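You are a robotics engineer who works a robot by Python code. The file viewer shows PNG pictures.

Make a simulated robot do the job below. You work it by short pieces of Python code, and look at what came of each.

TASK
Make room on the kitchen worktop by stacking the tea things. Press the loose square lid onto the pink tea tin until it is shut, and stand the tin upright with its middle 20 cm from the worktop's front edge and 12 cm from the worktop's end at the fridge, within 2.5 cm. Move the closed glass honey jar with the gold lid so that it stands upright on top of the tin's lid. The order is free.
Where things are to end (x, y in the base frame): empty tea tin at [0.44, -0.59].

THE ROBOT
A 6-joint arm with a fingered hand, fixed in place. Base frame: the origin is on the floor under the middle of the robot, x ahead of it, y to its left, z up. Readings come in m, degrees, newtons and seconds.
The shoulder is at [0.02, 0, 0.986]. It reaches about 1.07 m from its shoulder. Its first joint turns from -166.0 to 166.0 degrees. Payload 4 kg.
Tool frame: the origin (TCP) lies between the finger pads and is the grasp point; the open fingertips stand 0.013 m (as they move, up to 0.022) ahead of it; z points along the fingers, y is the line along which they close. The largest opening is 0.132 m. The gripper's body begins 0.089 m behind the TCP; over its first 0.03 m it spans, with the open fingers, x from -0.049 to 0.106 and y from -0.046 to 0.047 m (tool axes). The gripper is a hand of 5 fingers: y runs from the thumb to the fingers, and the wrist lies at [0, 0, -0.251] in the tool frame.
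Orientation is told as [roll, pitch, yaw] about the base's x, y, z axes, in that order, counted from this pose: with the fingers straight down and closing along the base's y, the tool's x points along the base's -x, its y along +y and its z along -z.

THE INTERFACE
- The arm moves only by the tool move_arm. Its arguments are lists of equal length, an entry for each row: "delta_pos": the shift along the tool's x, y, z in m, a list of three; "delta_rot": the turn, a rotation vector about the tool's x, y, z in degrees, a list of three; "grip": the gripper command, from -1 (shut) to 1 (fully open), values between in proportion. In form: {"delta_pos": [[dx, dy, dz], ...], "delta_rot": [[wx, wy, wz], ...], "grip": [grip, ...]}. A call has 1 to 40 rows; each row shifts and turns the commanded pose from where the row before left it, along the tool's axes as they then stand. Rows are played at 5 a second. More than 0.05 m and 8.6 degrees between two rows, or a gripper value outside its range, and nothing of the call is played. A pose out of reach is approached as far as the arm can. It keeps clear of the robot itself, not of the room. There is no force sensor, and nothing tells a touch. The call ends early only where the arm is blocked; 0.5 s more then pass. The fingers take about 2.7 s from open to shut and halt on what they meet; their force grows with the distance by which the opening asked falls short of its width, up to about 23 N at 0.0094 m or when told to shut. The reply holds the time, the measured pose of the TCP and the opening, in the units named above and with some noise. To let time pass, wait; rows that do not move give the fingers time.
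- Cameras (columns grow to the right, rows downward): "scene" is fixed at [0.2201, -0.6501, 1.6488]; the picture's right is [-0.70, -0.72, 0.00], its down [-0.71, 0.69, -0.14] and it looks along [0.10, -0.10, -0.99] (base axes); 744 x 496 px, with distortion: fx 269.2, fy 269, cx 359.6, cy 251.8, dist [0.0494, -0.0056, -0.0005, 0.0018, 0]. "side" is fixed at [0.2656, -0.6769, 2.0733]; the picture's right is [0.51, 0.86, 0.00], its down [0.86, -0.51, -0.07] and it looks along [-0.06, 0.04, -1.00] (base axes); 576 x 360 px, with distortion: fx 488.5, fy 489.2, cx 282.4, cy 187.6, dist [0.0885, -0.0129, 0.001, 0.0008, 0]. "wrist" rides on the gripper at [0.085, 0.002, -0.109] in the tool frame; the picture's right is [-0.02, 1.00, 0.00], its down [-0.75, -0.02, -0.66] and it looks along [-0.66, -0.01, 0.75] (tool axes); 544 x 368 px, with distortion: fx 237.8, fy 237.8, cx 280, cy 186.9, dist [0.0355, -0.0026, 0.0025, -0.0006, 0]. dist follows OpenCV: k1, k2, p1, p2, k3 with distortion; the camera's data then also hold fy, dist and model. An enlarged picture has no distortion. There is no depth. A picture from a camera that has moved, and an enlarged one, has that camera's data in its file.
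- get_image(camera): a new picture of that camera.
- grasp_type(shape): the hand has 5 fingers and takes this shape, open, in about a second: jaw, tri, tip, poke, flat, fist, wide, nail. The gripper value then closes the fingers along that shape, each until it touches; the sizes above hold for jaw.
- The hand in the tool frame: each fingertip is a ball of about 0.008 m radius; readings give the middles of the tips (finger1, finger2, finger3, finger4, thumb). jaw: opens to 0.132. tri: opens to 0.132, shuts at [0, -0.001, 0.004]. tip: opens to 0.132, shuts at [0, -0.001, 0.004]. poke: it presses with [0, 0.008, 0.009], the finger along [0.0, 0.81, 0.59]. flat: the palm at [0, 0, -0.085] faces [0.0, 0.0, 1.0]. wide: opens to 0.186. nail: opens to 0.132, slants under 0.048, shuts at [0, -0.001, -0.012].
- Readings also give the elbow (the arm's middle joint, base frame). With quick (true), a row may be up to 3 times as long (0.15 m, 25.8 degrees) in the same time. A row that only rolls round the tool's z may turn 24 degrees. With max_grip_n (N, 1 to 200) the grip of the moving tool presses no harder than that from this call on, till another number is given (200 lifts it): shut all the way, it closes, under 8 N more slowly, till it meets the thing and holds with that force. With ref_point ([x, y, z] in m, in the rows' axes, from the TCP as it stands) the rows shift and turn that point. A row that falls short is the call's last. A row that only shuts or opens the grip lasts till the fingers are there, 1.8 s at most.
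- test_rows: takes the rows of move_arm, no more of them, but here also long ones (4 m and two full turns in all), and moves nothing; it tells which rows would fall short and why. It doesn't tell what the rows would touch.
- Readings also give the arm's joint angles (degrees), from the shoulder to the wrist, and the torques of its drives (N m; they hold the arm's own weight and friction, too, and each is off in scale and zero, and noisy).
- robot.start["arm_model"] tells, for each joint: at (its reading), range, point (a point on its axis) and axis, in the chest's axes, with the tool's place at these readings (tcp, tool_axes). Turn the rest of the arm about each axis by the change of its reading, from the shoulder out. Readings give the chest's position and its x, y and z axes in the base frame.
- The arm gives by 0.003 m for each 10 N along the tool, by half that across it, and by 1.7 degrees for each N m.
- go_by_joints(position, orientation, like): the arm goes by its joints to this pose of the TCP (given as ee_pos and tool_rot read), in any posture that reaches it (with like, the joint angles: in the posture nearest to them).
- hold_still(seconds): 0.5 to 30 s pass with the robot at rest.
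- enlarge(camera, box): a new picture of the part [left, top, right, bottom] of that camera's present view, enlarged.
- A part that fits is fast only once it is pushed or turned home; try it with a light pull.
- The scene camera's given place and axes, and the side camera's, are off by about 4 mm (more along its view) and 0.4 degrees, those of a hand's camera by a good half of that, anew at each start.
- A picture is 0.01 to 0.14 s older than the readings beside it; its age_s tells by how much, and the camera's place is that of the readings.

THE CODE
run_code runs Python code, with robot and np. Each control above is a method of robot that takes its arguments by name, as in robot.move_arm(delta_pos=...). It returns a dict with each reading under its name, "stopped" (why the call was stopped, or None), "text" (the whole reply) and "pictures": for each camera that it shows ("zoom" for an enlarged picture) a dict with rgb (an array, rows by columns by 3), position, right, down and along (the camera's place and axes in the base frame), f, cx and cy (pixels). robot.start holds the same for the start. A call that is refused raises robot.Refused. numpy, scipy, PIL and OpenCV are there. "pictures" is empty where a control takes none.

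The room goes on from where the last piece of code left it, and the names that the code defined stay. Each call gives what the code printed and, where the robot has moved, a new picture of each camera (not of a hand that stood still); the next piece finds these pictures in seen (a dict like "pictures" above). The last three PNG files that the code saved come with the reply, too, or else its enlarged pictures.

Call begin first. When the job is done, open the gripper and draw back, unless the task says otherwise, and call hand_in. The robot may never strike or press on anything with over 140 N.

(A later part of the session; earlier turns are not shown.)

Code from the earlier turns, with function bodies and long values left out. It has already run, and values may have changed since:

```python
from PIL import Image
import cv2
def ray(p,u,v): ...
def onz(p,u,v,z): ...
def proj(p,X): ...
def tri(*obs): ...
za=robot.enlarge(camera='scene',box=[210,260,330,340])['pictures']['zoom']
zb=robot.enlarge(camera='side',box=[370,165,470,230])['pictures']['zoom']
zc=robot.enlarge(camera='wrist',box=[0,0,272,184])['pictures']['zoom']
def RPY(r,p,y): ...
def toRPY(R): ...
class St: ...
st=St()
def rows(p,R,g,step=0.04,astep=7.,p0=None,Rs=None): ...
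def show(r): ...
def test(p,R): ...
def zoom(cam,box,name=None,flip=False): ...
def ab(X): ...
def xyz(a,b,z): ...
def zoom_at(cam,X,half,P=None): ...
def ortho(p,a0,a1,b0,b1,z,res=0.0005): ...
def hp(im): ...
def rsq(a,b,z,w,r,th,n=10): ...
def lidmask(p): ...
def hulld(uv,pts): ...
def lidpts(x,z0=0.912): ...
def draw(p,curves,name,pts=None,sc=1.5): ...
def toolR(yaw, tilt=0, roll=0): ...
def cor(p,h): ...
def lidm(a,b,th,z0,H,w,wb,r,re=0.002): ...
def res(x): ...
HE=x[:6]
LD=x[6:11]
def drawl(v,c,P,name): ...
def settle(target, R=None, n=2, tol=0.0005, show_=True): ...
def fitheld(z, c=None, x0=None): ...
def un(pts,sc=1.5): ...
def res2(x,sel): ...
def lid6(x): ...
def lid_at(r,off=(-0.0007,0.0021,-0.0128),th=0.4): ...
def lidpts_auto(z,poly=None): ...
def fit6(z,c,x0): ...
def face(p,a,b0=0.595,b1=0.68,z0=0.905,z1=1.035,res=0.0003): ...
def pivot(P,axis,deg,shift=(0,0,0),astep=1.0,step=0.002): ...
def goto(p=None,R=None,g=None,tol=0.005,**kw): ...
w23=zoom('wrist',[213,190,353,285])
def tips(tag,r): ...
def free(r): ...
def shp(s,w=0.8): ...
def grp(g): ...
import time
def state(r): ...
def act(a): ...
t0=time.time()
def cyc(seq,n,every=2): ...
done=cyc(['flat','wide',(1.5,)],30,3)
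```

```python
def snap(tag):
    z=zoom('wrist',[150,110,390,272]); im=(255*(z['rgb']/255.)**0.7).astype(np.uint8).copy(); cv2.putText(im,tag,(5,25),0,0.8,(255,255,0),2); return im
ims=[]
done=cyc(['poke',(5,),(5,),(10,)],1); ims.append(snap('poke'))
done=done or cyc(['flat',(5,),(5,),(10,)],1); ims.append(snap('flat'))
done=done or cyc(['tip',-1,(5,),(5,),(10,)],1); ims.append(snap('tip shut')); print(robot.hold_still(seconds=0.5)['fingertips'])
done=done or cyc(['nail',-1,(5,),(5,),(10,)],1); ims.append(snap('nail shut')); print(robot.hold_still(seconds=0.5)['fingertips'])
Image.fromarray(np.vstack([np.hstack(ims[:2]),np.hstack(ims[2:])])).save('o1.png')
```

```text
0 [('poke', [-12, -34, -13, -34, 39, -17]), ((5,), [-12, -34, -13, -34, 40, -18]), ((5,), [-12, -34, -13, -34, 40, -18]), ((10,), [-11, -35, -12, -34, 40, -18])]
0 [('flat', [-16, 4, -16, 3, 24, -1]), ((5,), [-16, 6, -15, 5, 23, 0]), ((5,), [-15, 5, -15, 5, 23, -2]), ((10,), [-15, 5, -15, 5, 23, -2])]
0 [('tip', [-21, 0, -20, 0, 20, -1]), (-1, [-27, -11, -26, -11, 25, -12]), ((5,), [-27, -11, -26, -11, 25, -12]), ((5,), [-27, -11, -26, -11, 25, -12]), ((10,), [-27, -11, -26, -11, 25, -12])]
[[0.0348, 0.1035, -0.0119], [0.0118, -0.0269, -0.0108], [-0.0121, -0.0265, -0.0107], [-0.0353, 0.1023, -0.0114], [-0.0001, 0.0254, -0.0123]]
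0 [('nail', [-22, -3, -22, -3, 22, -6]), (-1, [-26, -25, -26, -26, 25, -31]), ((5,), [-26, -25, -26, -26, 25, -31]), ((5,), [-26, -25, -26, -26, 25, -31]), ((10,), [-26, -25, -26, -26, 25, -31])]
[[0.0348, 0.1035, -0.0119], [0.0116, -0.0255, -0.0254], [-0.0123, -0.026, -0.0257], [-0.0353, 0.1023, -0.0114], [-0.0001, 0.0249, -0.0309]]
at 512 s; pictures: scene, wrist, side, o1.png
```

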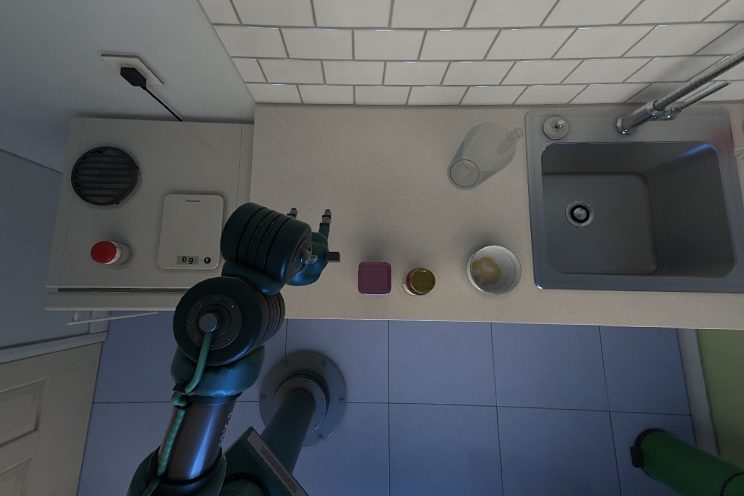

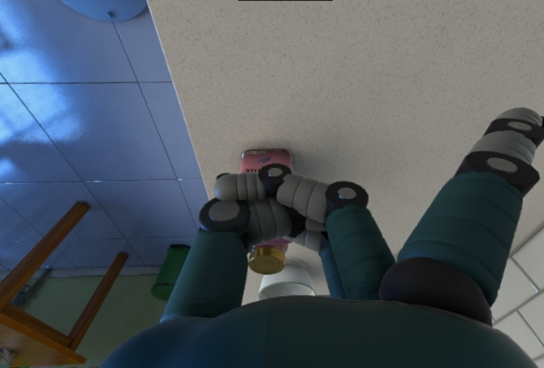

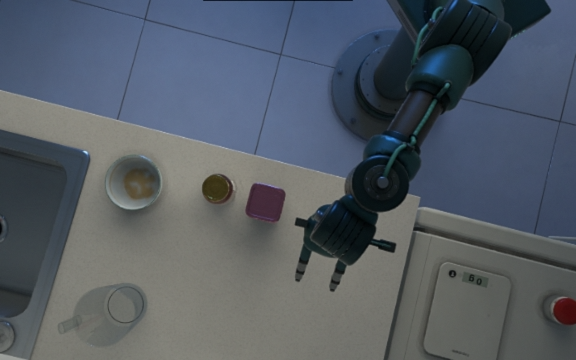

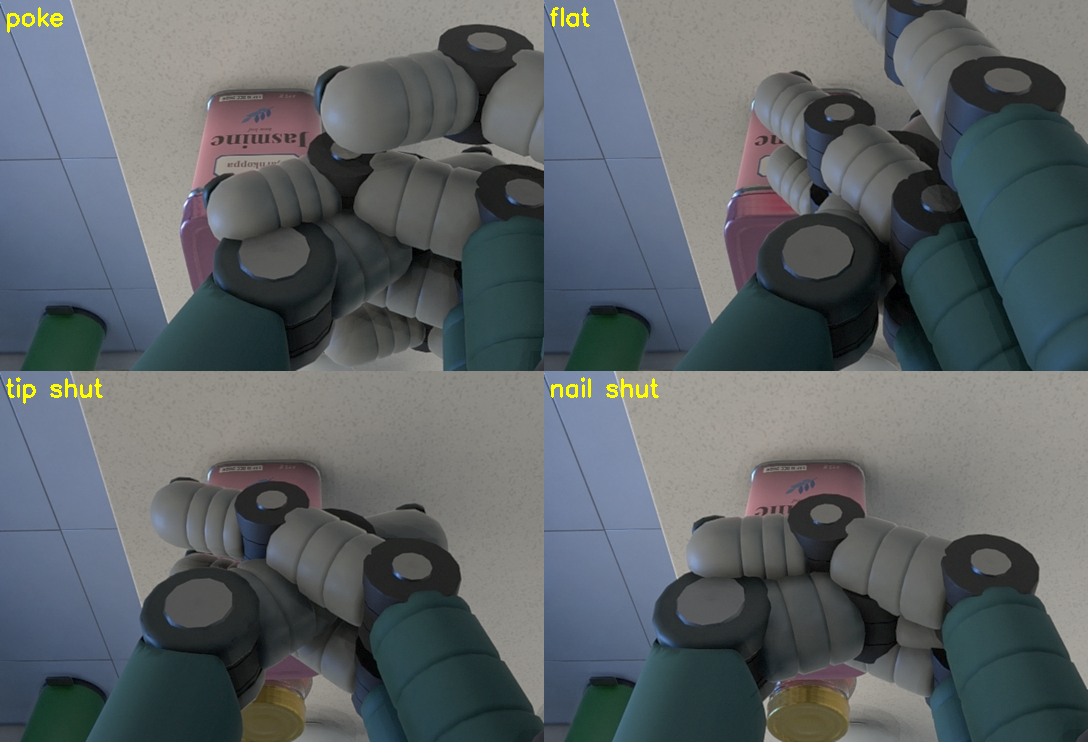

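```python
rng=np.random.default_rng(0); LOG=[]
def dist(r):
    t=np.array(r['fingertips']); return np.round(1000*(t[4,1]-t[[1,2],1]))
pre=[['flat'],['poke'],['nail',-1],['jaw',-1],['wide',-1],['flat','poke'],['poke','flat'],['fist']]
post=['wide','jaw','tri']
t0=time.time(); done=False
for k in range(40):
    p=pre[k%8]; q=post[k%3]
    for a in p: r=act(a)
    r=act(q); d0=dist(r); s0=state(r); r=robot.hold_still(seconds=1.0)
    print(p,q,s0,d0,dist(r)); LOG.append((p,q,s0,state(r)))
    if dist(r).min()<15: print('CHANGED',state(r)); break
    if time.time()-t0>110: break
```

```text
['flat'] wide [-5, 7, -6, 6, 26, -8] [31. 32.] [10. 10.]
CHANGED [-6, 3, -5, 3, 4, -3]
at 517 s; pictures: scene, wrist, side
```

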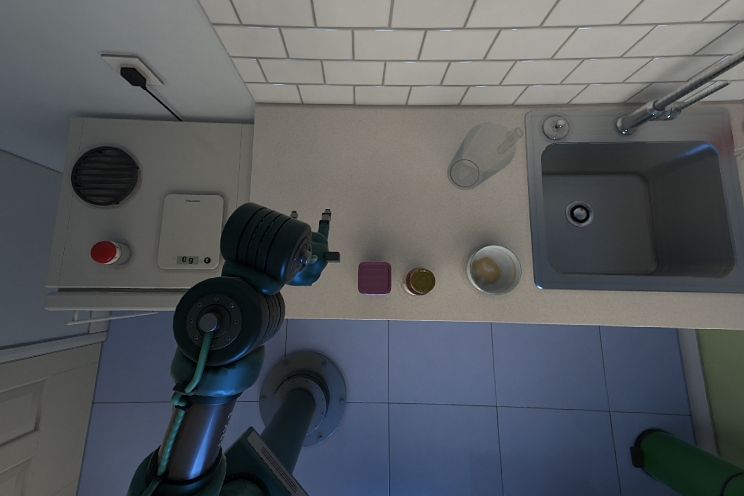

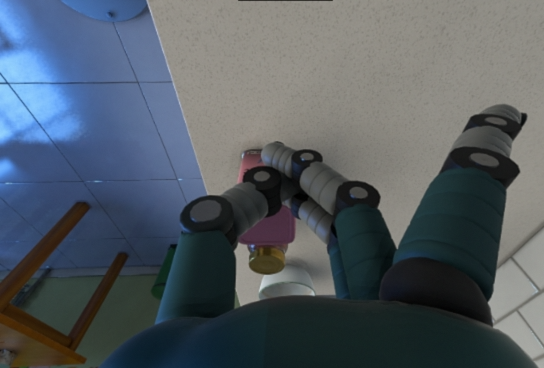

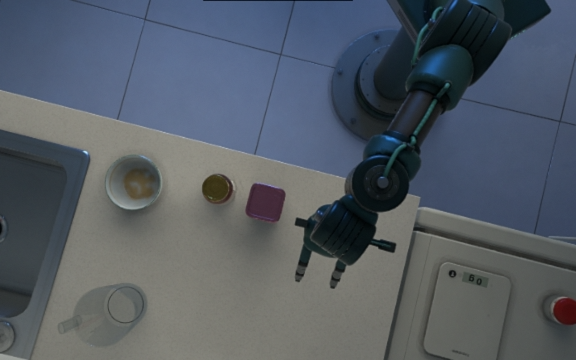

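```python
done=cyc([(2,)],8,1)
```

```text
0 [((2,), [-6, 3, -5, 3, 3, -3])]
1 [((2,), [-6, 4, -6, 3, 2, -2])]
2 [((2,), [-6, 4, -6, 3, 2, -1])]
3 [((2,), [-6, 4, -6, 3, 2, -1])]
4 [((2,), [-6, 4, -6, 3, 2, -1])]
5 [((2,), [-6, 4, -6, 3, 2, -1])]
6 [((2,), [-6, 4, -6, 3, 2, -1])]
7 [((2,), [-6, 4, -6, 3, 2, -1])]
at 536 s; pictures: scene, wrist, side
```

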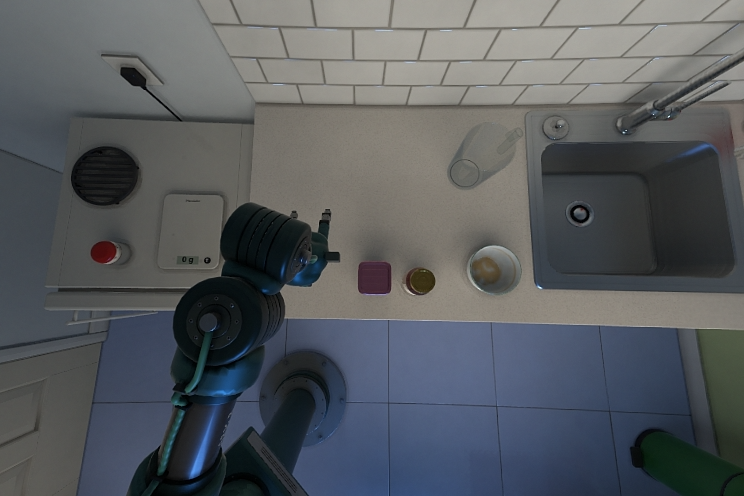

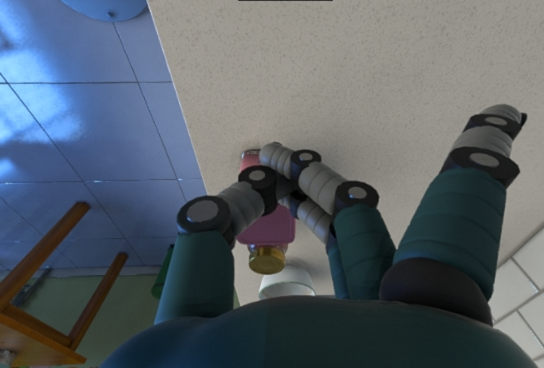

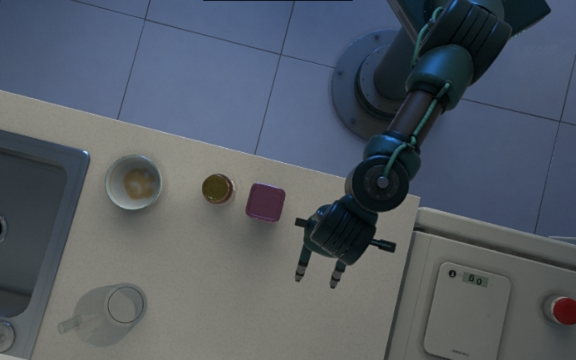

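```python
done=cyc(['flat','wide',(1,)],4,1)
```

```text
FREE [('flat', [1, 11, 1, 11, 14, 4]), ('wide', [0, 6, 2, 4, 10, 0]), ((1,), [102, -11, 102, -13, -101, -16])]
at 541 s; pictures: scene, wrist, side
```

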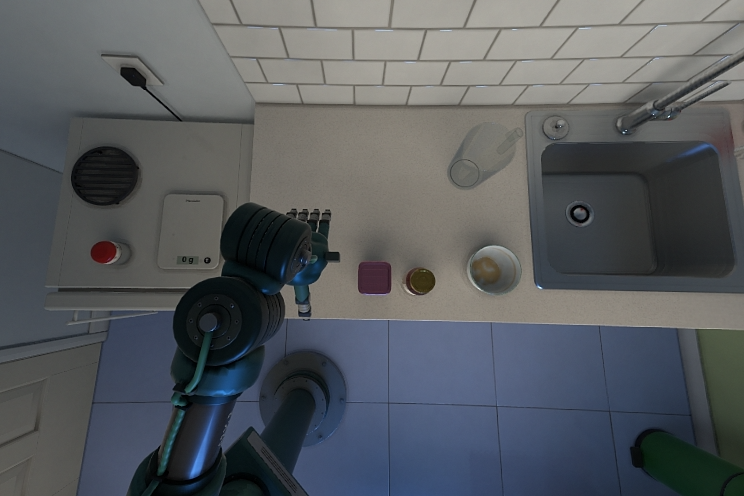

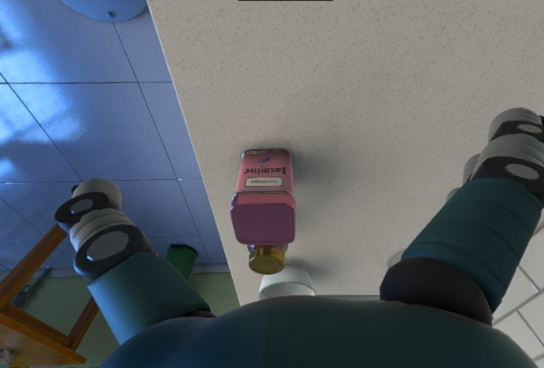

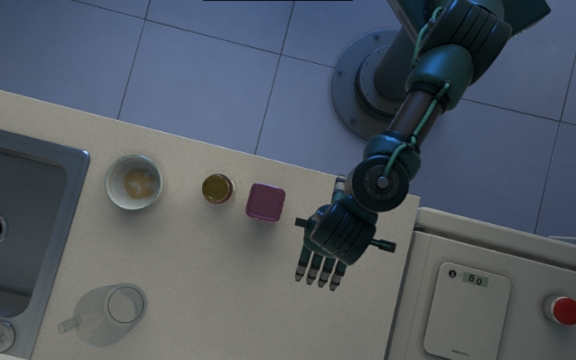

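```python
r=robot.grasp_type(shape='jaw'); print(r['fingertips'],r['finger_gap'])
r=robot.grasp_type(shape='tri'); print(r['fingertips'],r['finger_gap'])
st.g=1.0
r=goto(g=-0.6,quiet=True); r=robot.hold_still(seconds=1.2); print(r['fingertips'],r['finger_gap'])
goto(xyz(0.3415,0.6375,1.075),step=0.02)
goto(xyz(0.3415,0.6375,1.046),step=0.008); r=settle(xyz(0.3415,0.6375,1.046))
w25=zoom('wrist',[170,70,400,225]); M=lidm(0.3413,0.6365,0.3,1.008,*LD[1:]); draw(cor(w25,HE),[M[40:80],M[80:120],M[200:240]],'o1.png',sc=1.5)
```

```text
[[0.0354, 0.0759, 0.0042], [0.011, 0.077, 0.004], [-0.0123, 0.0754, 0.0034], [-0.0342, 0.0766, 0.0042], [-0.0004, -0.079, 0.0011]] 0.1311
[[0.036, 0.0997, -0.0103], [0.0116, 0.0738, 0.0051], [-0.0125, 0.0738, 0.0052], [-0.0354, 0.1025, -0.0118], [0.0001, -0.0767, 0.0031]] 0.1317
[[0.0354, 0.098, -0.009], [0.0121, 0.0208, 0.0048], [-0.0122, 0.0212, 0.0048], [-0.0349, 0.1007, -0.0101], [0.0004, -0.0238, 0.003]] 0.0258
t 548.5 pos [0.2089, -0.6947, 1.0769] rot [-0.1, 0.1, -134.9] gap 0.0259 stop None | cmd [ 0.2093 -0.6923  1.075 ] [   0.    0. -135.]
   q [74.7, 48.2, 0.0, 37.0, 0.1, 94.8, -30.0] tau [0.37, -38.42, 0.46, -11.14, 0.07, -0.09, -0.08]
t 549.9 pos [0.2097, -0.693, 1.0465] rot [-0.1, 0.1, -134.9] gap 0.0259 stop None | cmd [ 0.2093 -0.6923  1.046 ] [   0.    0. -135.]
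   q [74.8, 47.1, 0.0, 44.2, -0.1, 88.8, -29.7] tau [0.17, -38.41, 0.35, -11.65, -0.07, -0.08, 0.01]
at [0.3413 0.6366 1.0458] [-0.1, 0.0, -134.9] gap 0.0259 tau -37.71 -11.56
at 552 s; pictures: scene, wrist, side, o1.png
```

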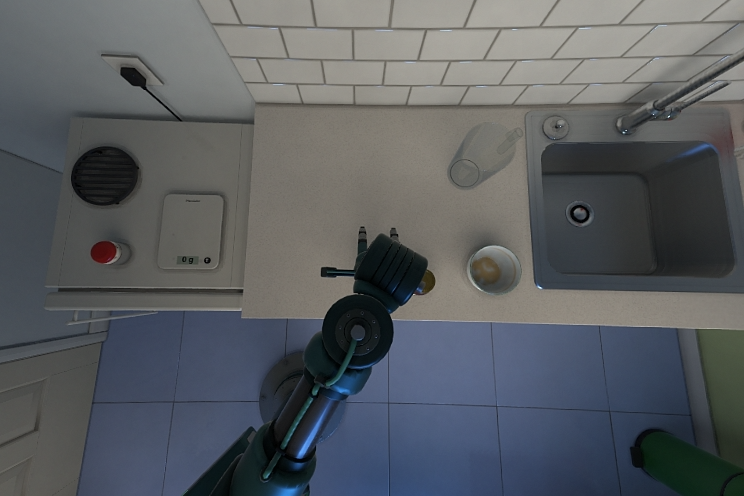

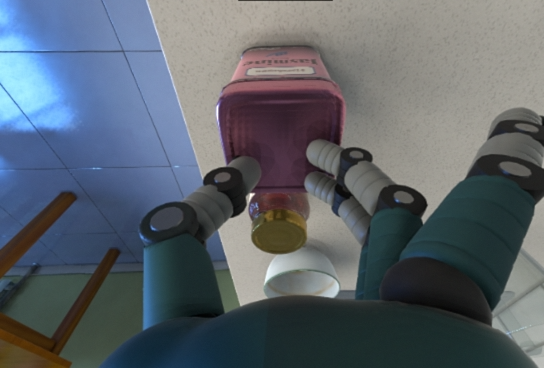

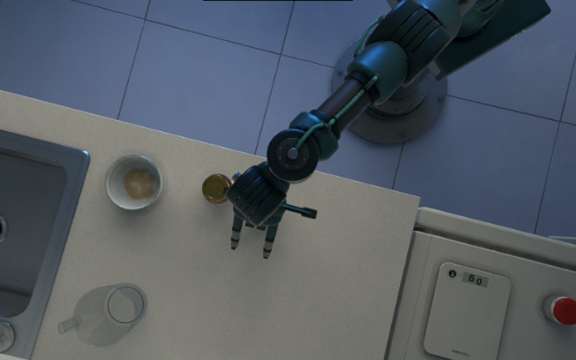

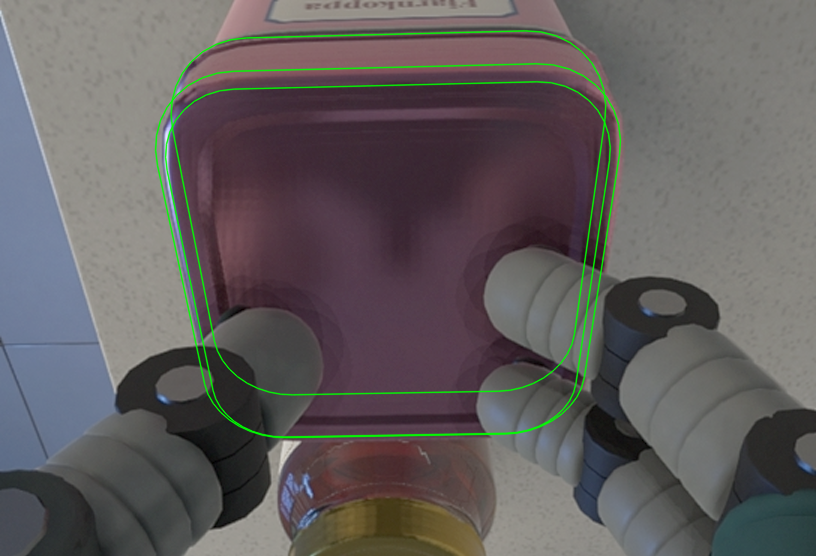

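```python
def press(zmin,Fmax,tau0,arm=0.70,dz=0.0015):
    while st.p[2]-dz>zmin:
        r=goto(st.p+xyz(0,0,-dz),quiet=True,tol=0.03); r=robot.hold_still(seconds=0.5)
        F=(r['joint torques'][1]-tau0)/arm
        print('cmd %.4f'%st.p[2],ab(r['ee_pos']),r['tool_rot'],'F %.1f'%F,state(r))
        if F>Fmax or r['finger_gap']<0.012: break
    return r
goto(st.p+xyz(0,0,-0.004),quiet=True)
r=press(1.015,32,-37.7)
w26=zoom('wrist',[170,40,400,225])
```

```text
cmd 1.0393 [0.3417 0.637  1.0406] [-0.1, 0.0, -134.9] F 1.1 [21, 5, 21, 5, -24, 3]
cmd 1.0378 [0.3417 0.6372 1.0401] [0.1, 0.0, -135.0] F 3.2 [21, 5, 21, 5, -23, 2]
cmd 1.0363 [0.3417 0.637  1.0402] [0.0, 0.0, -134.9] F 7.5 [21, 5, 21, 5, -22, 3]
cmd 1.0348 [0.3417 0.6368 1.0401] [0.0, 0.0, -135.0] F 13.0 [21, 5, 21, 5, -22, 3]
cmd 1.0333 [0.3417 0.6367 1.0401] [0.0, 0.0, -135.0] F 16.7 [21, 5, 21, 5, -22, 3]
cmd 1.0318 [0.3418 0.635  1.0402] [0.0, 0.0, -135.0] F 19.2 [21, 5, 21, 5, -22, 3]
cmd 1.0303 [0.3418 0.635  1.0403] [0.2, -0.2, -135.1] F 22.1 [21, 5, 21, 5, -22, 3]
cmd 1.0288 [0.3418 0.6348 1.0403] [0.2, -0.2, -135.1] F 26.2 [21, 5, 21, 5, -22, 3]
cmd 1.0273 [0.3417 0.6351 1.0404] [0.3, -0.2, -135.1] F 27.8 [21, 5, 21, 5, -22, 3]
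cmd 1.0258 [0.3418 0.6351 1.0403] [0.3, -0.2, -135.1] F 33.2 [21, 5, 21, 5, -22, 3]
at 562 s; pictures: scene, wrist, side, 500_zoom.png
```

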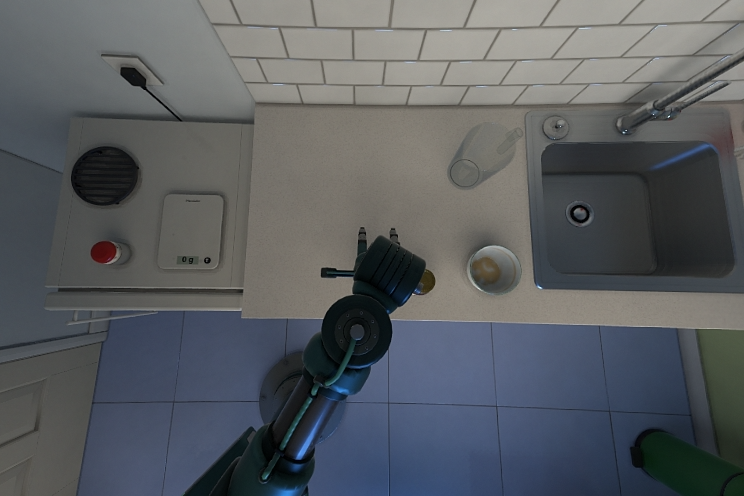

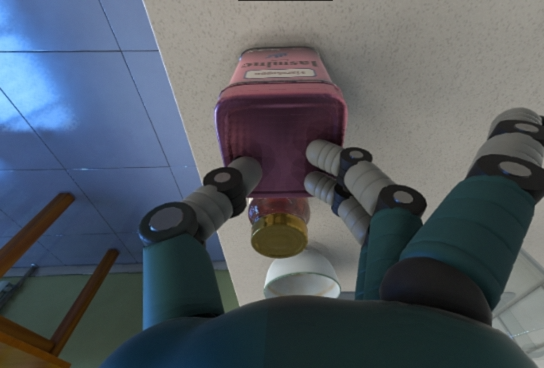

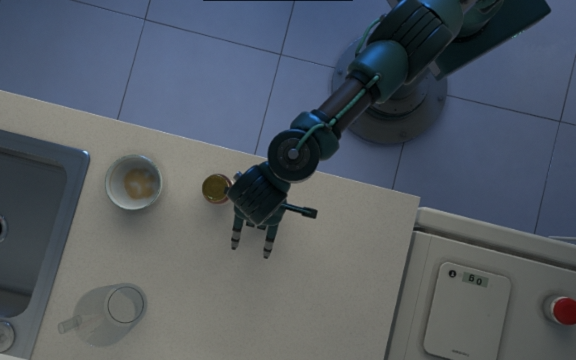

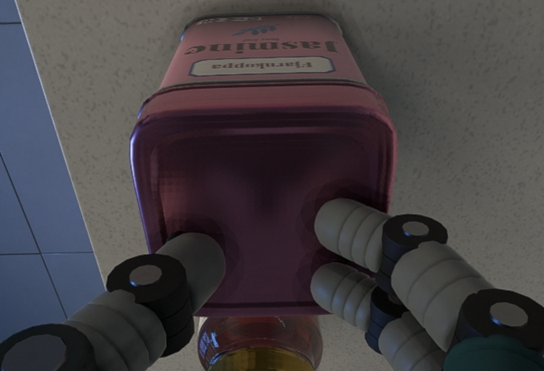

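```python
def press(zmin,Fmax,tau0,arm=0.70,dz=0.0015,zstop=None):
    while st.p[2]-dz>zmin:
        r=goto(st.p+xyz(0,0,-dz),quiet=True,tol=0.04); r=robot.hold_still(seconds=0.5)
        F=(r['joint torques'][1]-tau0)/arm
        print('cmd %.4f'%st.p[2],ab(r['ee_pos']),r['tool_rot'],'F %.1f'%F,r['joint torques'][3],state(r))
        if F>Fmax or r['finger_gap']<0.012 or (zstop and r['ee_pos'][2]<zstop): break
    return r
r=press(1.015,55,-37.7,zstop=1.0385)
w27=zoom('wrist',[170,40,400,225])
```

```text
cmd 1.0243 [0.3417 0.635  1.0402] [0.0, -0.3, -135.0] F 34.5 2.9 [21, 5, 23, 5, -22, 3]
cmd 1.0228 [0.3418 0.6353 1.0405] [0.3, -0.2, -134.9] F 41.3 4.21 [21, 5, 22, 5, -23, 3]
cmd 1.0213 [0.3418 0.6351 1.0402] [0.1, -0.2, -135.0] F 44.4 6.06 [21, 5, 22, 6, -23, 3]
cmd 1.0198 [0.3418 0.6347 1.0406] [0.1, -0.2, -135.0] F 48.8 6.55 [21, 5, 22, 6, -23, 3]
cmd 1.0183 [0.3427 0.6333 1.0398] [0.1, -0.1, -135.0] F 49.2 8.19 [22, 5, 20, 5, -23, 2]
cmd 1.0168 [0.3428 0.6334 1.0401] [0.1, -0.2, -135.0] F 53.6 9.26 [21, 5, 21, 4, -23, 3]
cmd 1.0153 [0.3427 0.6329 1.0403] [0.4, -0.3, -135.0] F 57.6 10.89 [22, 5, 21, 4, -23, 3]
at 570 s; pictures: scene, wrist, side, 516_zoom.png
```

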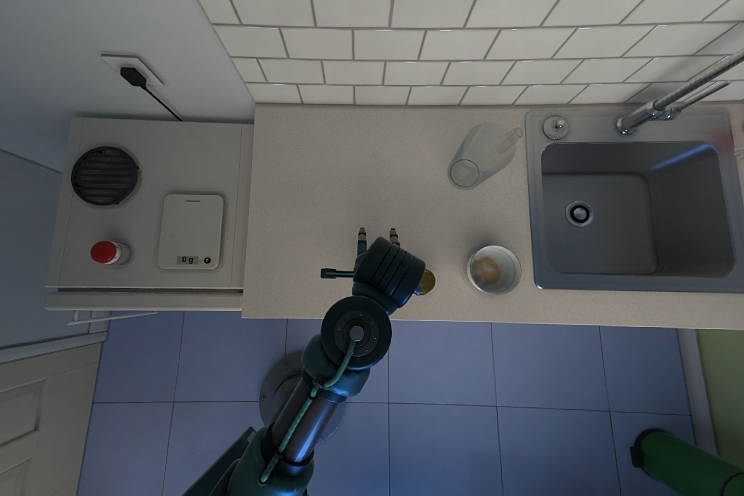

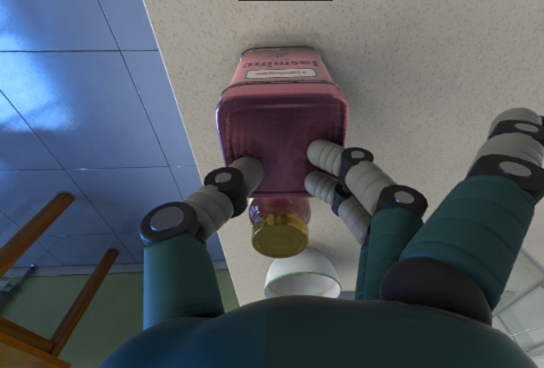

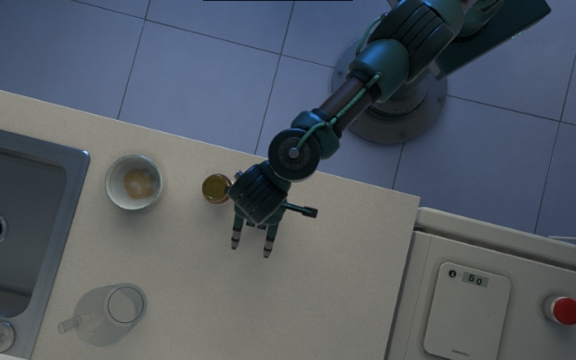

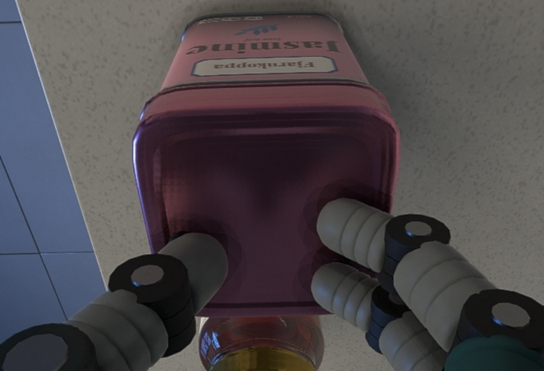

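```python
goto(st.p+xyz(0,0,0.024),step=0.004,tol=0.04)
goto(st.p+xyz(0,0,0.035),step=0.008)
goto(xyz(0.22,0.636,1.08),g=1.0,step=0.02)
r=robot.grasp_type(shape='jaw')
goto(xyz(0.22,0.636,1.05),toolR(-135,30),step=0.02,astep=4)
goto(xyz(0.24,0.636,0.97),step=0.015); r=robot.hold_still(seconds=0.6)
w28=zoom('wrist',[213,190,353,285]); draw(w28,[],'o1.png',sc=2)
Image.fromarray(np.hstack([face(cor(v,HE),0.305,z0=0.97,res=0.00015) for v in (w23,w28)])).save('o2.png')
```

```text
t 571.8 pos [0.2083, -0.691, 1.0408] rot [-0.1, 0.0, -135.0] gap 0.0258 stop None | cmd [ 0.2087 -0.6908  1.0393] [   0.    0. -135.]
   q [74.7, 46.7, 0.0, 45.7, 0.9, 87.7, -30.6] tau [0.54, -34.17, 0.09, -9.42, 0.1, 0.1, -0.06]
t 573.3 pos [0.207, -0.6916, 1.0746] rot [0.0, 0.0, -134.9] gap 0.0263 stop None | cmd [ 0.2087 -0.6908  1.0743] [   0.    0. -135.]
   q [74.8, 47.7, 0.0, 38.4, 0.0, 94.0, -29.9] tau [0.25, -37.25, -0.05, -11.8, -0.07, 0.11, 0.02]
t 575.2 pos [0.2929, -0.6055, 1.0799] rot [0.0, 0.0, -134.9] gap 0.1288 stop None | cmd [ 0.2942 -0.6053  1.08  ] [   0.    0. -135.]
   q [65.7, 36.9, 0.0, 58.5, 0.3, 84.6, -21.1] tau [0.81, -33.13, 0.34, -11.87, -0.01, 0.07, 0.03]
t 578.4 pos [0.2932, -0.606, 1.0512] rot [-0.3, -30.0, -135.0] gap 0.1317 stop None | cmd [ 0.2942 -0.6053  1.05  ] [  -0.  -30. -135.]
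   q [48.2, 39.0, 0.0, 66.6, 63.0, 55.9, -61.9] tau [0.66, -33.53, 0.25, -10.91, 0.43, -0.56, -0.01]
t 580.1 pos [0.2808, -0.6203, 0.9708] rot [-0.3, -30.0, -135.0] gap 0.1317 stop None | cmd [ 0.28   -0.6194  0.97  ] [  -0.  -30. -135.]
   q [51.0, 40.2, 0.0, 77.6, 48.2, 48.1, -46.5] tau [0.76, -34.08, 0.62, -10.41, 0.51, -0.51, 0.02]
Traceback (most recent call last):
  File "code51", line 9, in <module>
    Image.fromarray(np.hstack([face(cor(v,HE),0.305,z0=0.97,res=0.00015) for v in (w23,w28)])).save('o2.png')
                               ~~~~^^^^^^^^^^^^^^^^^^^^^^^^^^^^^^^^^^^^^
  File "code29", line 9, in face
    y=int((z1-z)/res); im[y,::4]=(0,255,0)
                       ~~^^^^^^^
IndexError: index 826 is out of bounds for axis 0 with size 434
at 581 s; pictures: scene, wrist, side, o1.png
```

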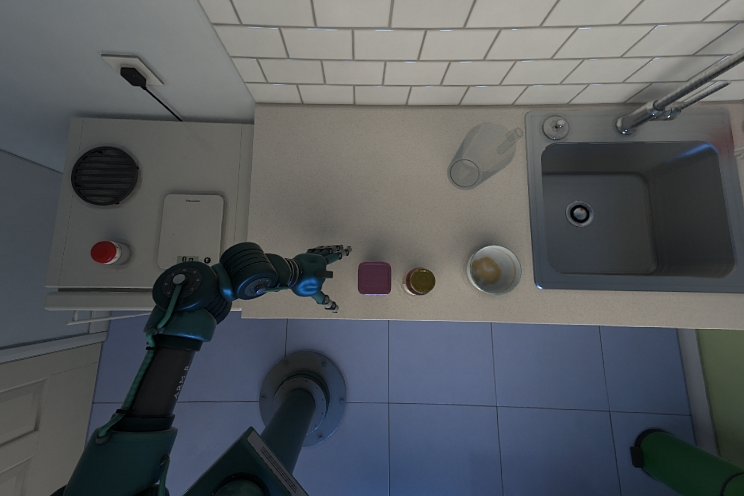

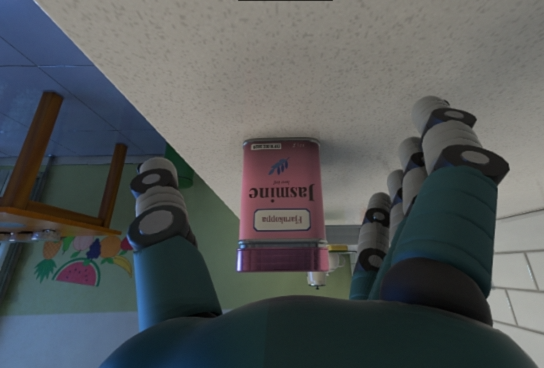

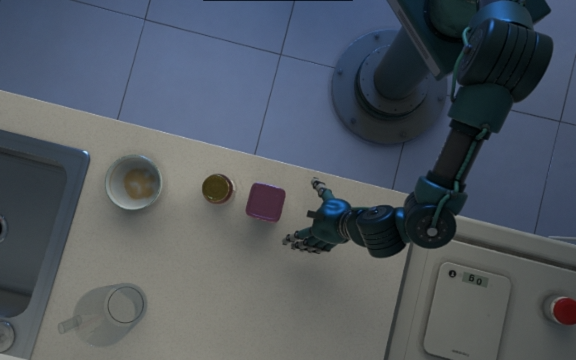

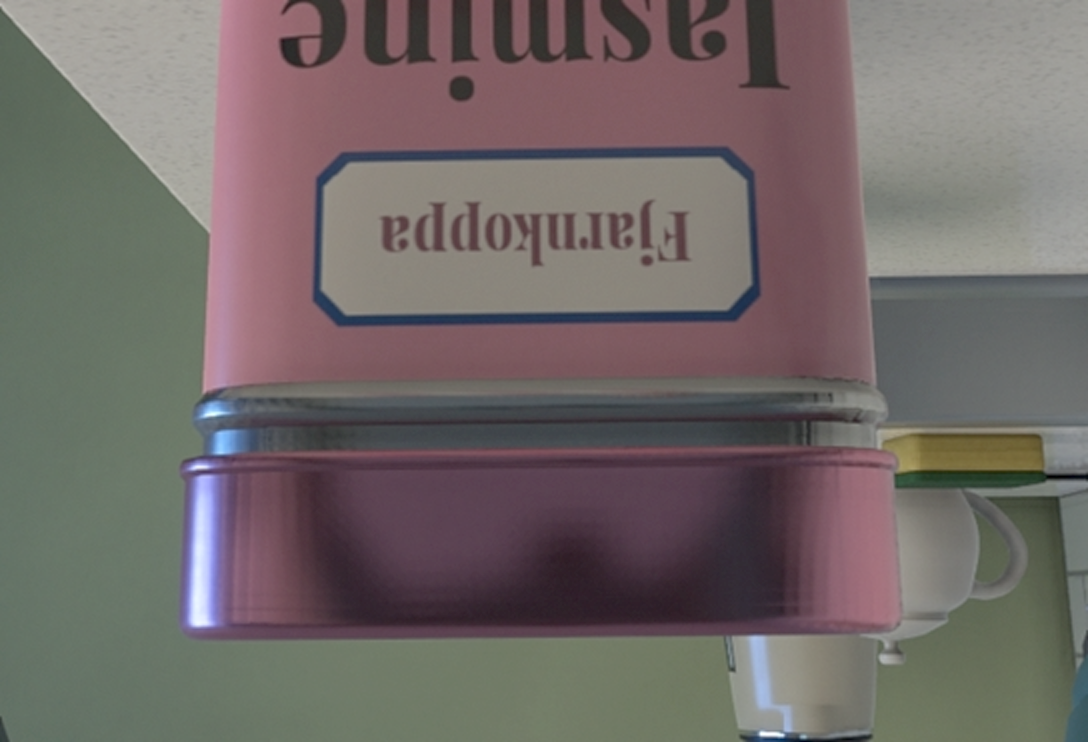

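```python
print(r['fingertips'])
goto(xyz(0.22,0.636,1.06),step=0.02,quiet=True)
goto(xyz(0.22,0.636,1.075),toolR(-135),g=0.6,step=0.02,astep=4,quiet=True)
r=goto(xyz(0.3415,0.637,1.06),step=0.02); r=robot.hold_still(seconds=0.6); print(r['fingertips'],r['finger_gap'])
w29=zoom('wrist',[110,30,450,260]); M=lidm(0.3413,0.6365,0.3,1.0085,*LD[1:]); draw(cor(w29,HE),[M[40:80],M[80:120],M[200:240]],'o1.png',sc=2)
```

```text
[[0.0344, 0.0743, 0.0055], [0.0119, 0.0748, 0.005], [-0.0116, 0.0738, 0.005], [-0.035, 0.0687, 0.0086], [-0.0007, -0.0761, 0.0029]]
t 586.4 pos [0.2069, -0.692, 1.0606] rot [0.1, 0.1, -135.1] gap 0.1048 stop None | cmd [ 0.209  -0.6919  1.06  ] [   0.    0. -135.]
   q [74.0, 47.2, 0.0, 41.9, 8.1, 90.9, -37.1] tau [0.06, -37.24, 0.39, -11.41, 0.02, 0.12, 0.02]
[[0.0353, 0.0606, 0.0048], [0.0124, 0.0616, 0.0048], [-0.0112, 0.0598, 0.0047], [-0.035, 0.0611, 0.0049], [-0.0004, -0.0631, 0.0027]] 0.1048
at 587 s; pictures: scene, wrist, side, o1.png
```

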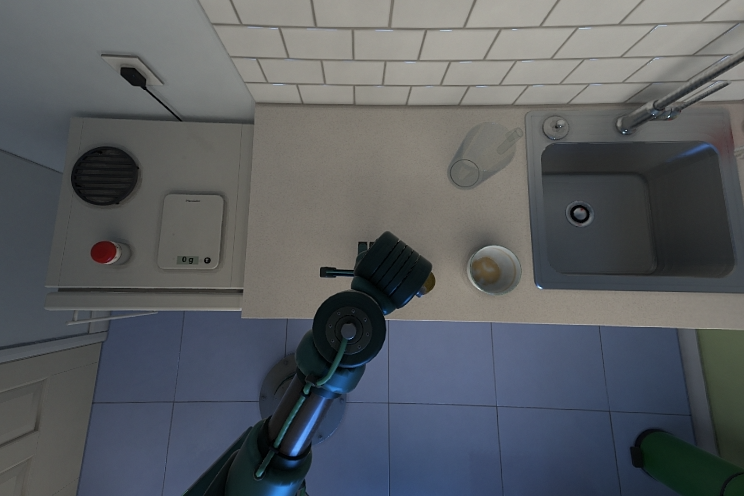

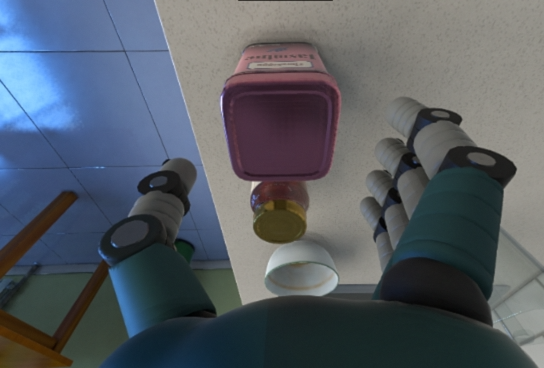

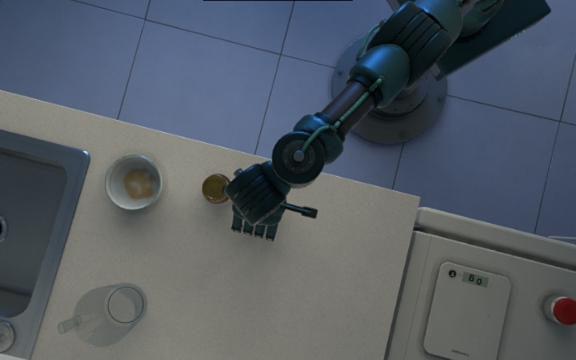

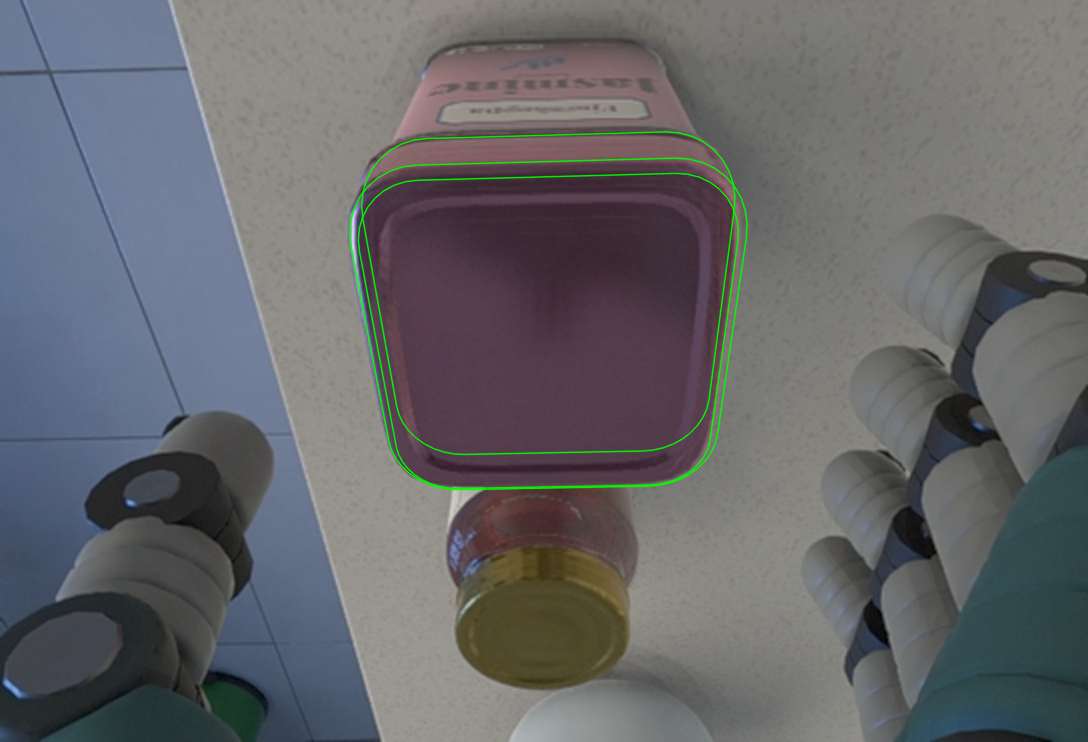

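```python
goto(xyz(0.3425,0.636,1.022),step=0.008); r=settle(xyz(0.3415,0.636,1.022))
for g in (0.25,0.08):
    goto(g=g,quiet=True,max_grip_n=14); r=robot.hold_still(seconds=0.6); print(g,r['finger_gap'],ab(r['ee_pos']),r['fingertips'])
wa=zoom('wrist',[170,40,400,225])
goto(st.p+xyz(0,0,0.008),step=0.002); r=robot.hold_still(seconds=1.0); show(r)
wb=zoom('wrist',[170,40,400,225])
Image.fromarray(np.hstack([(255*(v['rgb']/255.)**0.7).astype(np.uint8) for v in (wa,wb)])).resize((1632,556),Image.BICUBIC).save('o1.png')
```

```text
t 588.4 pos [0.2055, -0.6922, 1.0221] rot [0.0, 0.0, -135.1] gap 0.1048 stop None | cmd [ 0.2075 -0.6919  1.022 ] [   0.    0. -135.]
   q [74.7, 46.4, 0.0, 49.3, 1.1, 84.4, -30.8] tau [1.14, -37.02, 0.33, -11.37, -0.07, -0.13, 0.04]
at [0.3414 0.6368 1.0215] [-0.1, 0.0, -134.9] gap 0.1048 tau -37.98 -11.62
0.25 0.0813 [0.3414 0.6368 1.0215] [[0.0346, 0.0498, 0.0055], [0.0119, 0.0493, 0.0043], [-0.0121, 0.0486, 0.0054], [-0.0349, 0.0491, 0.0047], [0.0003, -0.0511, 0.0033]]
0.08 0.0748 [0.3414 0.6368 1.0214] [[0.0353, 0.0438, 0.0056], [0.0125, 0.0471, 0.0052], [-0.0117, 0.0468, 0.0044], [-0.0344, 0.043, 0.0056], [0.0004, -0.0473, 0.0037]]
t 596.6 pos [0.2087, -0.6908, 1.0291] rot [-0.2, 0.0, -134.8] gap 0.0757 stop None | cmd [ 0.2096 -0.6909  1.0295] [   0.    0. -135.]
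   q [74.5, 46.4, 0.0, 48.2, 1.2, 85.5, -30.8] tau [0.63, -38.96, 0.41, -12.8, 0.08, 0.1, -0.06]
t 597.6 pos [0.2086, -0.6908, 1.0293] rot [-0.2, 0.0, -134.9] gap 0.0757 stop None | cmd [ 0.2096 -0.6909  1.0295] [   0.    0. -135.]
   q [74.5, 46.4, 0.0, 48.2, 1.3, 85.5, -30.8] tau [0.35, -39.86, 0.36, -12.83, 0.01, 0.05, 0.0]
at 598 s; pictures: scene, wrist, side, o1.png
```

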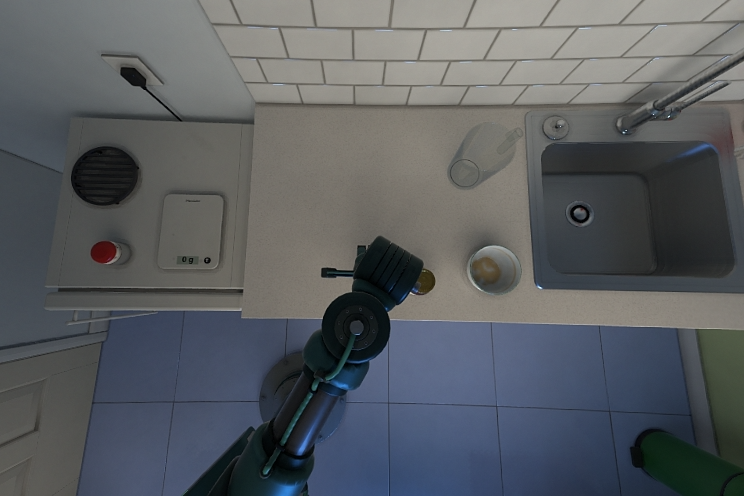

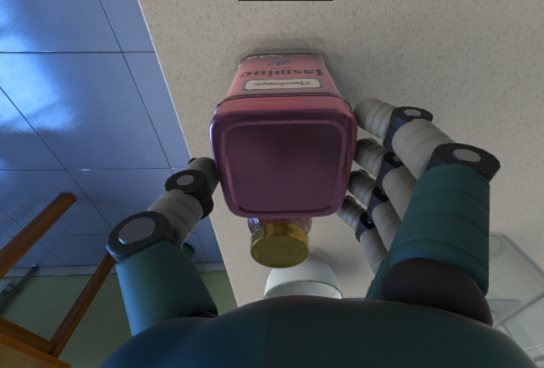

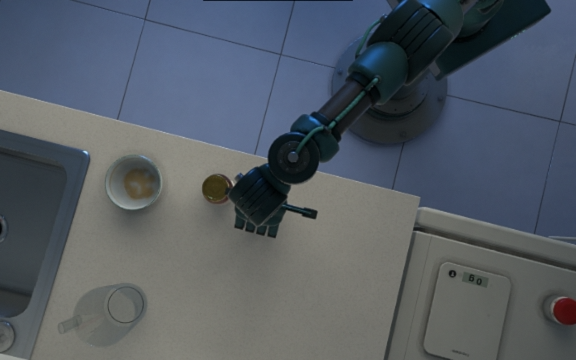

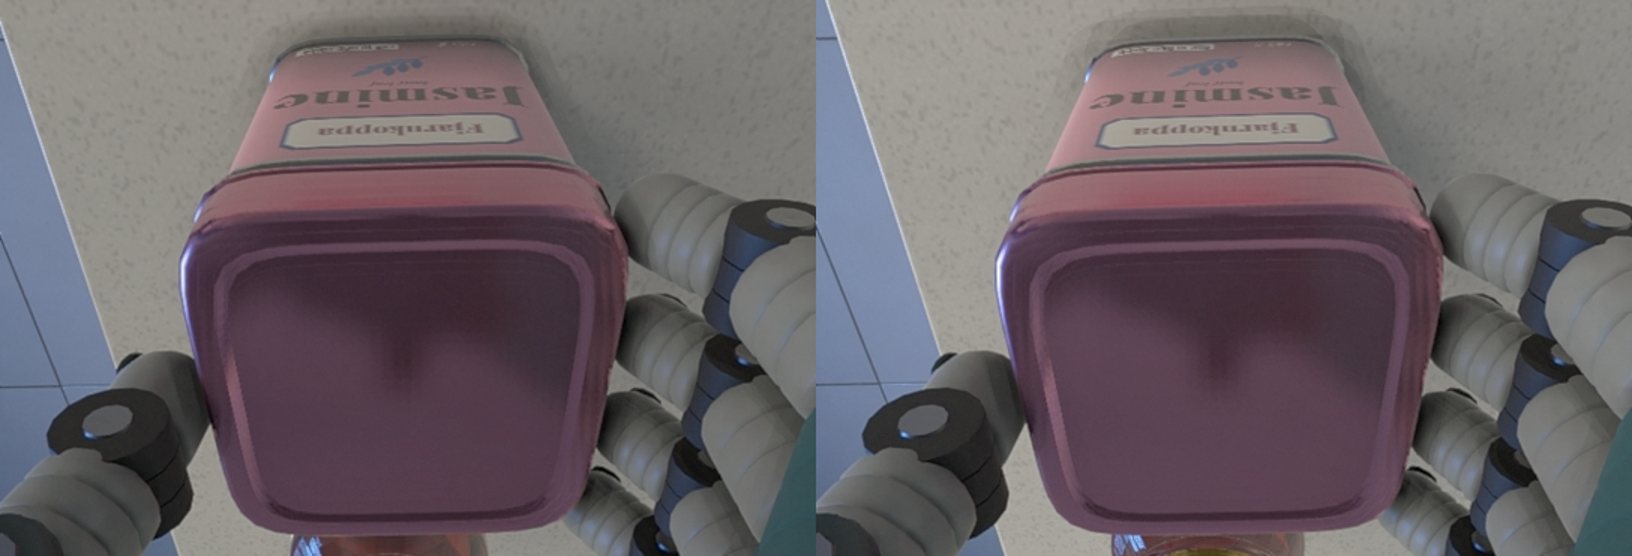

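```python
print(ab(np.array([0.44,-0.59,0])), ab(onz(cor(zc,HE),406,160,0.911)), ab(onz(za,192,359.5,0.911)), ab(onz(zb,292,177,0.911)))
print(test(xyz(0.106,0.7275,st.p[2]),st.R))
for fr in (0.25,0.6,1.0):
    r=goto(xyz(0.3415+(0.106-0.3415)*fr,0.6368+(0.7275-0.6368)*fr,1.031),step=0.008,quiet=True); print(ab(r['ee_pos']),r['finger_gap'])
    if r['finger_gap']<0.073: break
r=settle(xyz(0.106,0.7275,1.030))
wc=zoom('wrist',[170,40,400,225])
```

```text
[0.1061 0.7283 0.    ] [-0.0134  0.529   0.911 ] [-0.0091  0.5368  0.911 ] [-0.0097  0.524   0.911 ]
every row is in reach
fingertips at the last pose, as now bent (base frame): [[0.495, -0.596, 1.025], [0.481, -0.615, 1.025], [0.464, -0.632, 1.025], [0.445, -0.645, 1.025], [0.405, -0.556, 1.027]]
[0.2833 0.6601 1.0328] 0.0757
[0.2007 0.6909 1.0308] 0.0757
[0.1074 0.727  1.0323] 0.0757
at [0.1066 0.7283 1.0312] [-0.2, 0.0, -134.9] gap 0.0757 tau -40.83 -12.71
at 608 s; pictures: scene, wrist, side, 557_zoom.png
```

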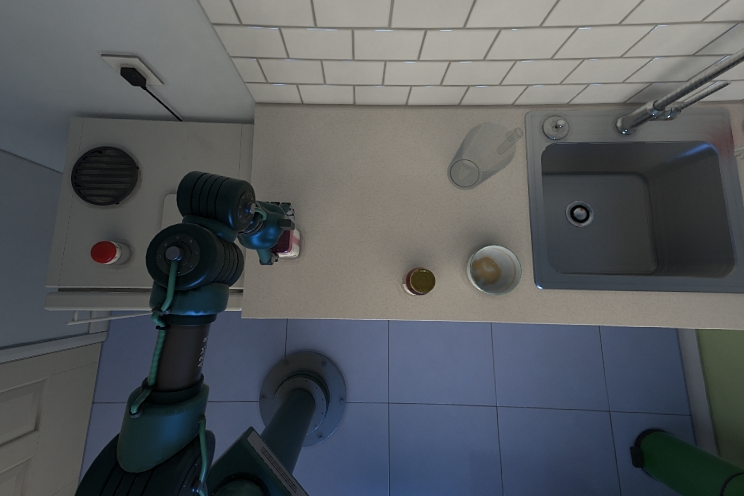

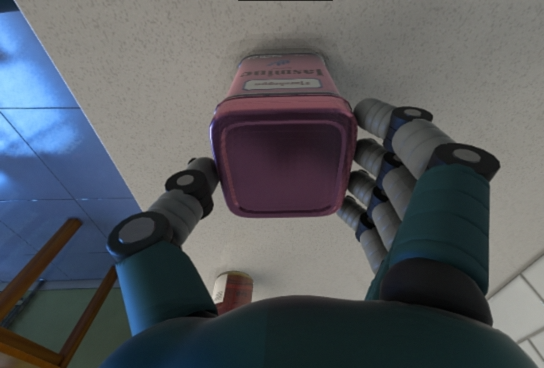

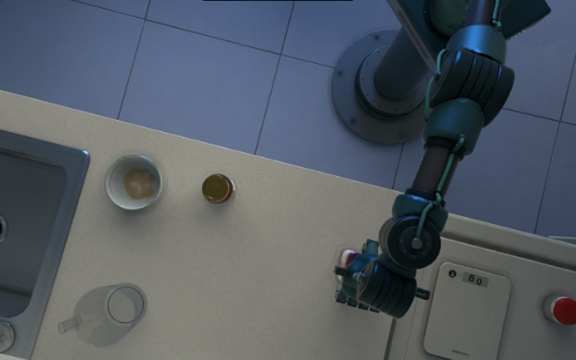

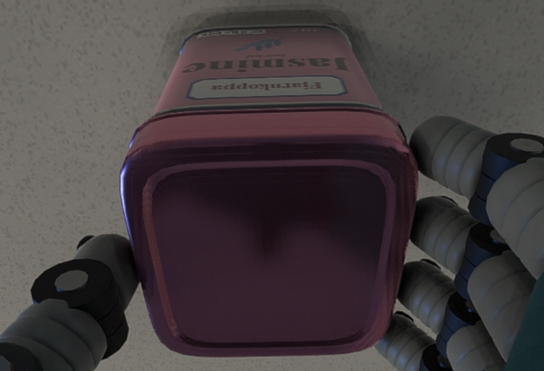

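```python
z_off=st.p[2]-1.0308
for z in (1.026,1.023,1.0215,1.0205):
    goto([st.p[0],st.p[1],z+z_off],step=0.002,quiet=True); r=robot.hold_still(seconds=0.5); print(ab(r['ee_pos']),r['joint torques'][1],r['joint torques'][3])
goto(g=0.3,quiet=True); goto(g=0.7,quiet=True); robot.hold_still(seconds=0.6)
goto(st.p+xyz(0,0,0.045),step=0.008); r=robot.hold_still(seconds=0.6)
w30=zoom('wrist',[110,30,450,260]); M=lidm(0.106,0.7285,0.1,1.0085,*LD[1:]); draw(cor(w30,HE),[M[40:80],M[80:120],M[200:240]],'o1.png',sc=2)
```

```text
[0.1057 0.7267 1.0248] -40.26 -13.21
[0.1063 0.7266 1.0225] -40.44 -12.65
[0.1061 0.7265 1.0211] -40.2 -12.49
[0.1061 0.7266 1.0209] -39.12 -11.86
t 617.4 pos [0.4378, -0.5887, 1.0652] rot [-0.1, 0.0, -134.9] gap 0.1122 stop None | cmd [ 0.4413 -0.589   1.0644] [   0.    0. -135.]
   q [54.6, 49.0, 0.0, 37.3, -0.7, 93.8, -9.0] tau [0.21, -38.08, 0.5, -11.86, 0.05, 0.08, -0.01]
at 618 s; pictures: scene, wrist, side, o1.png
```

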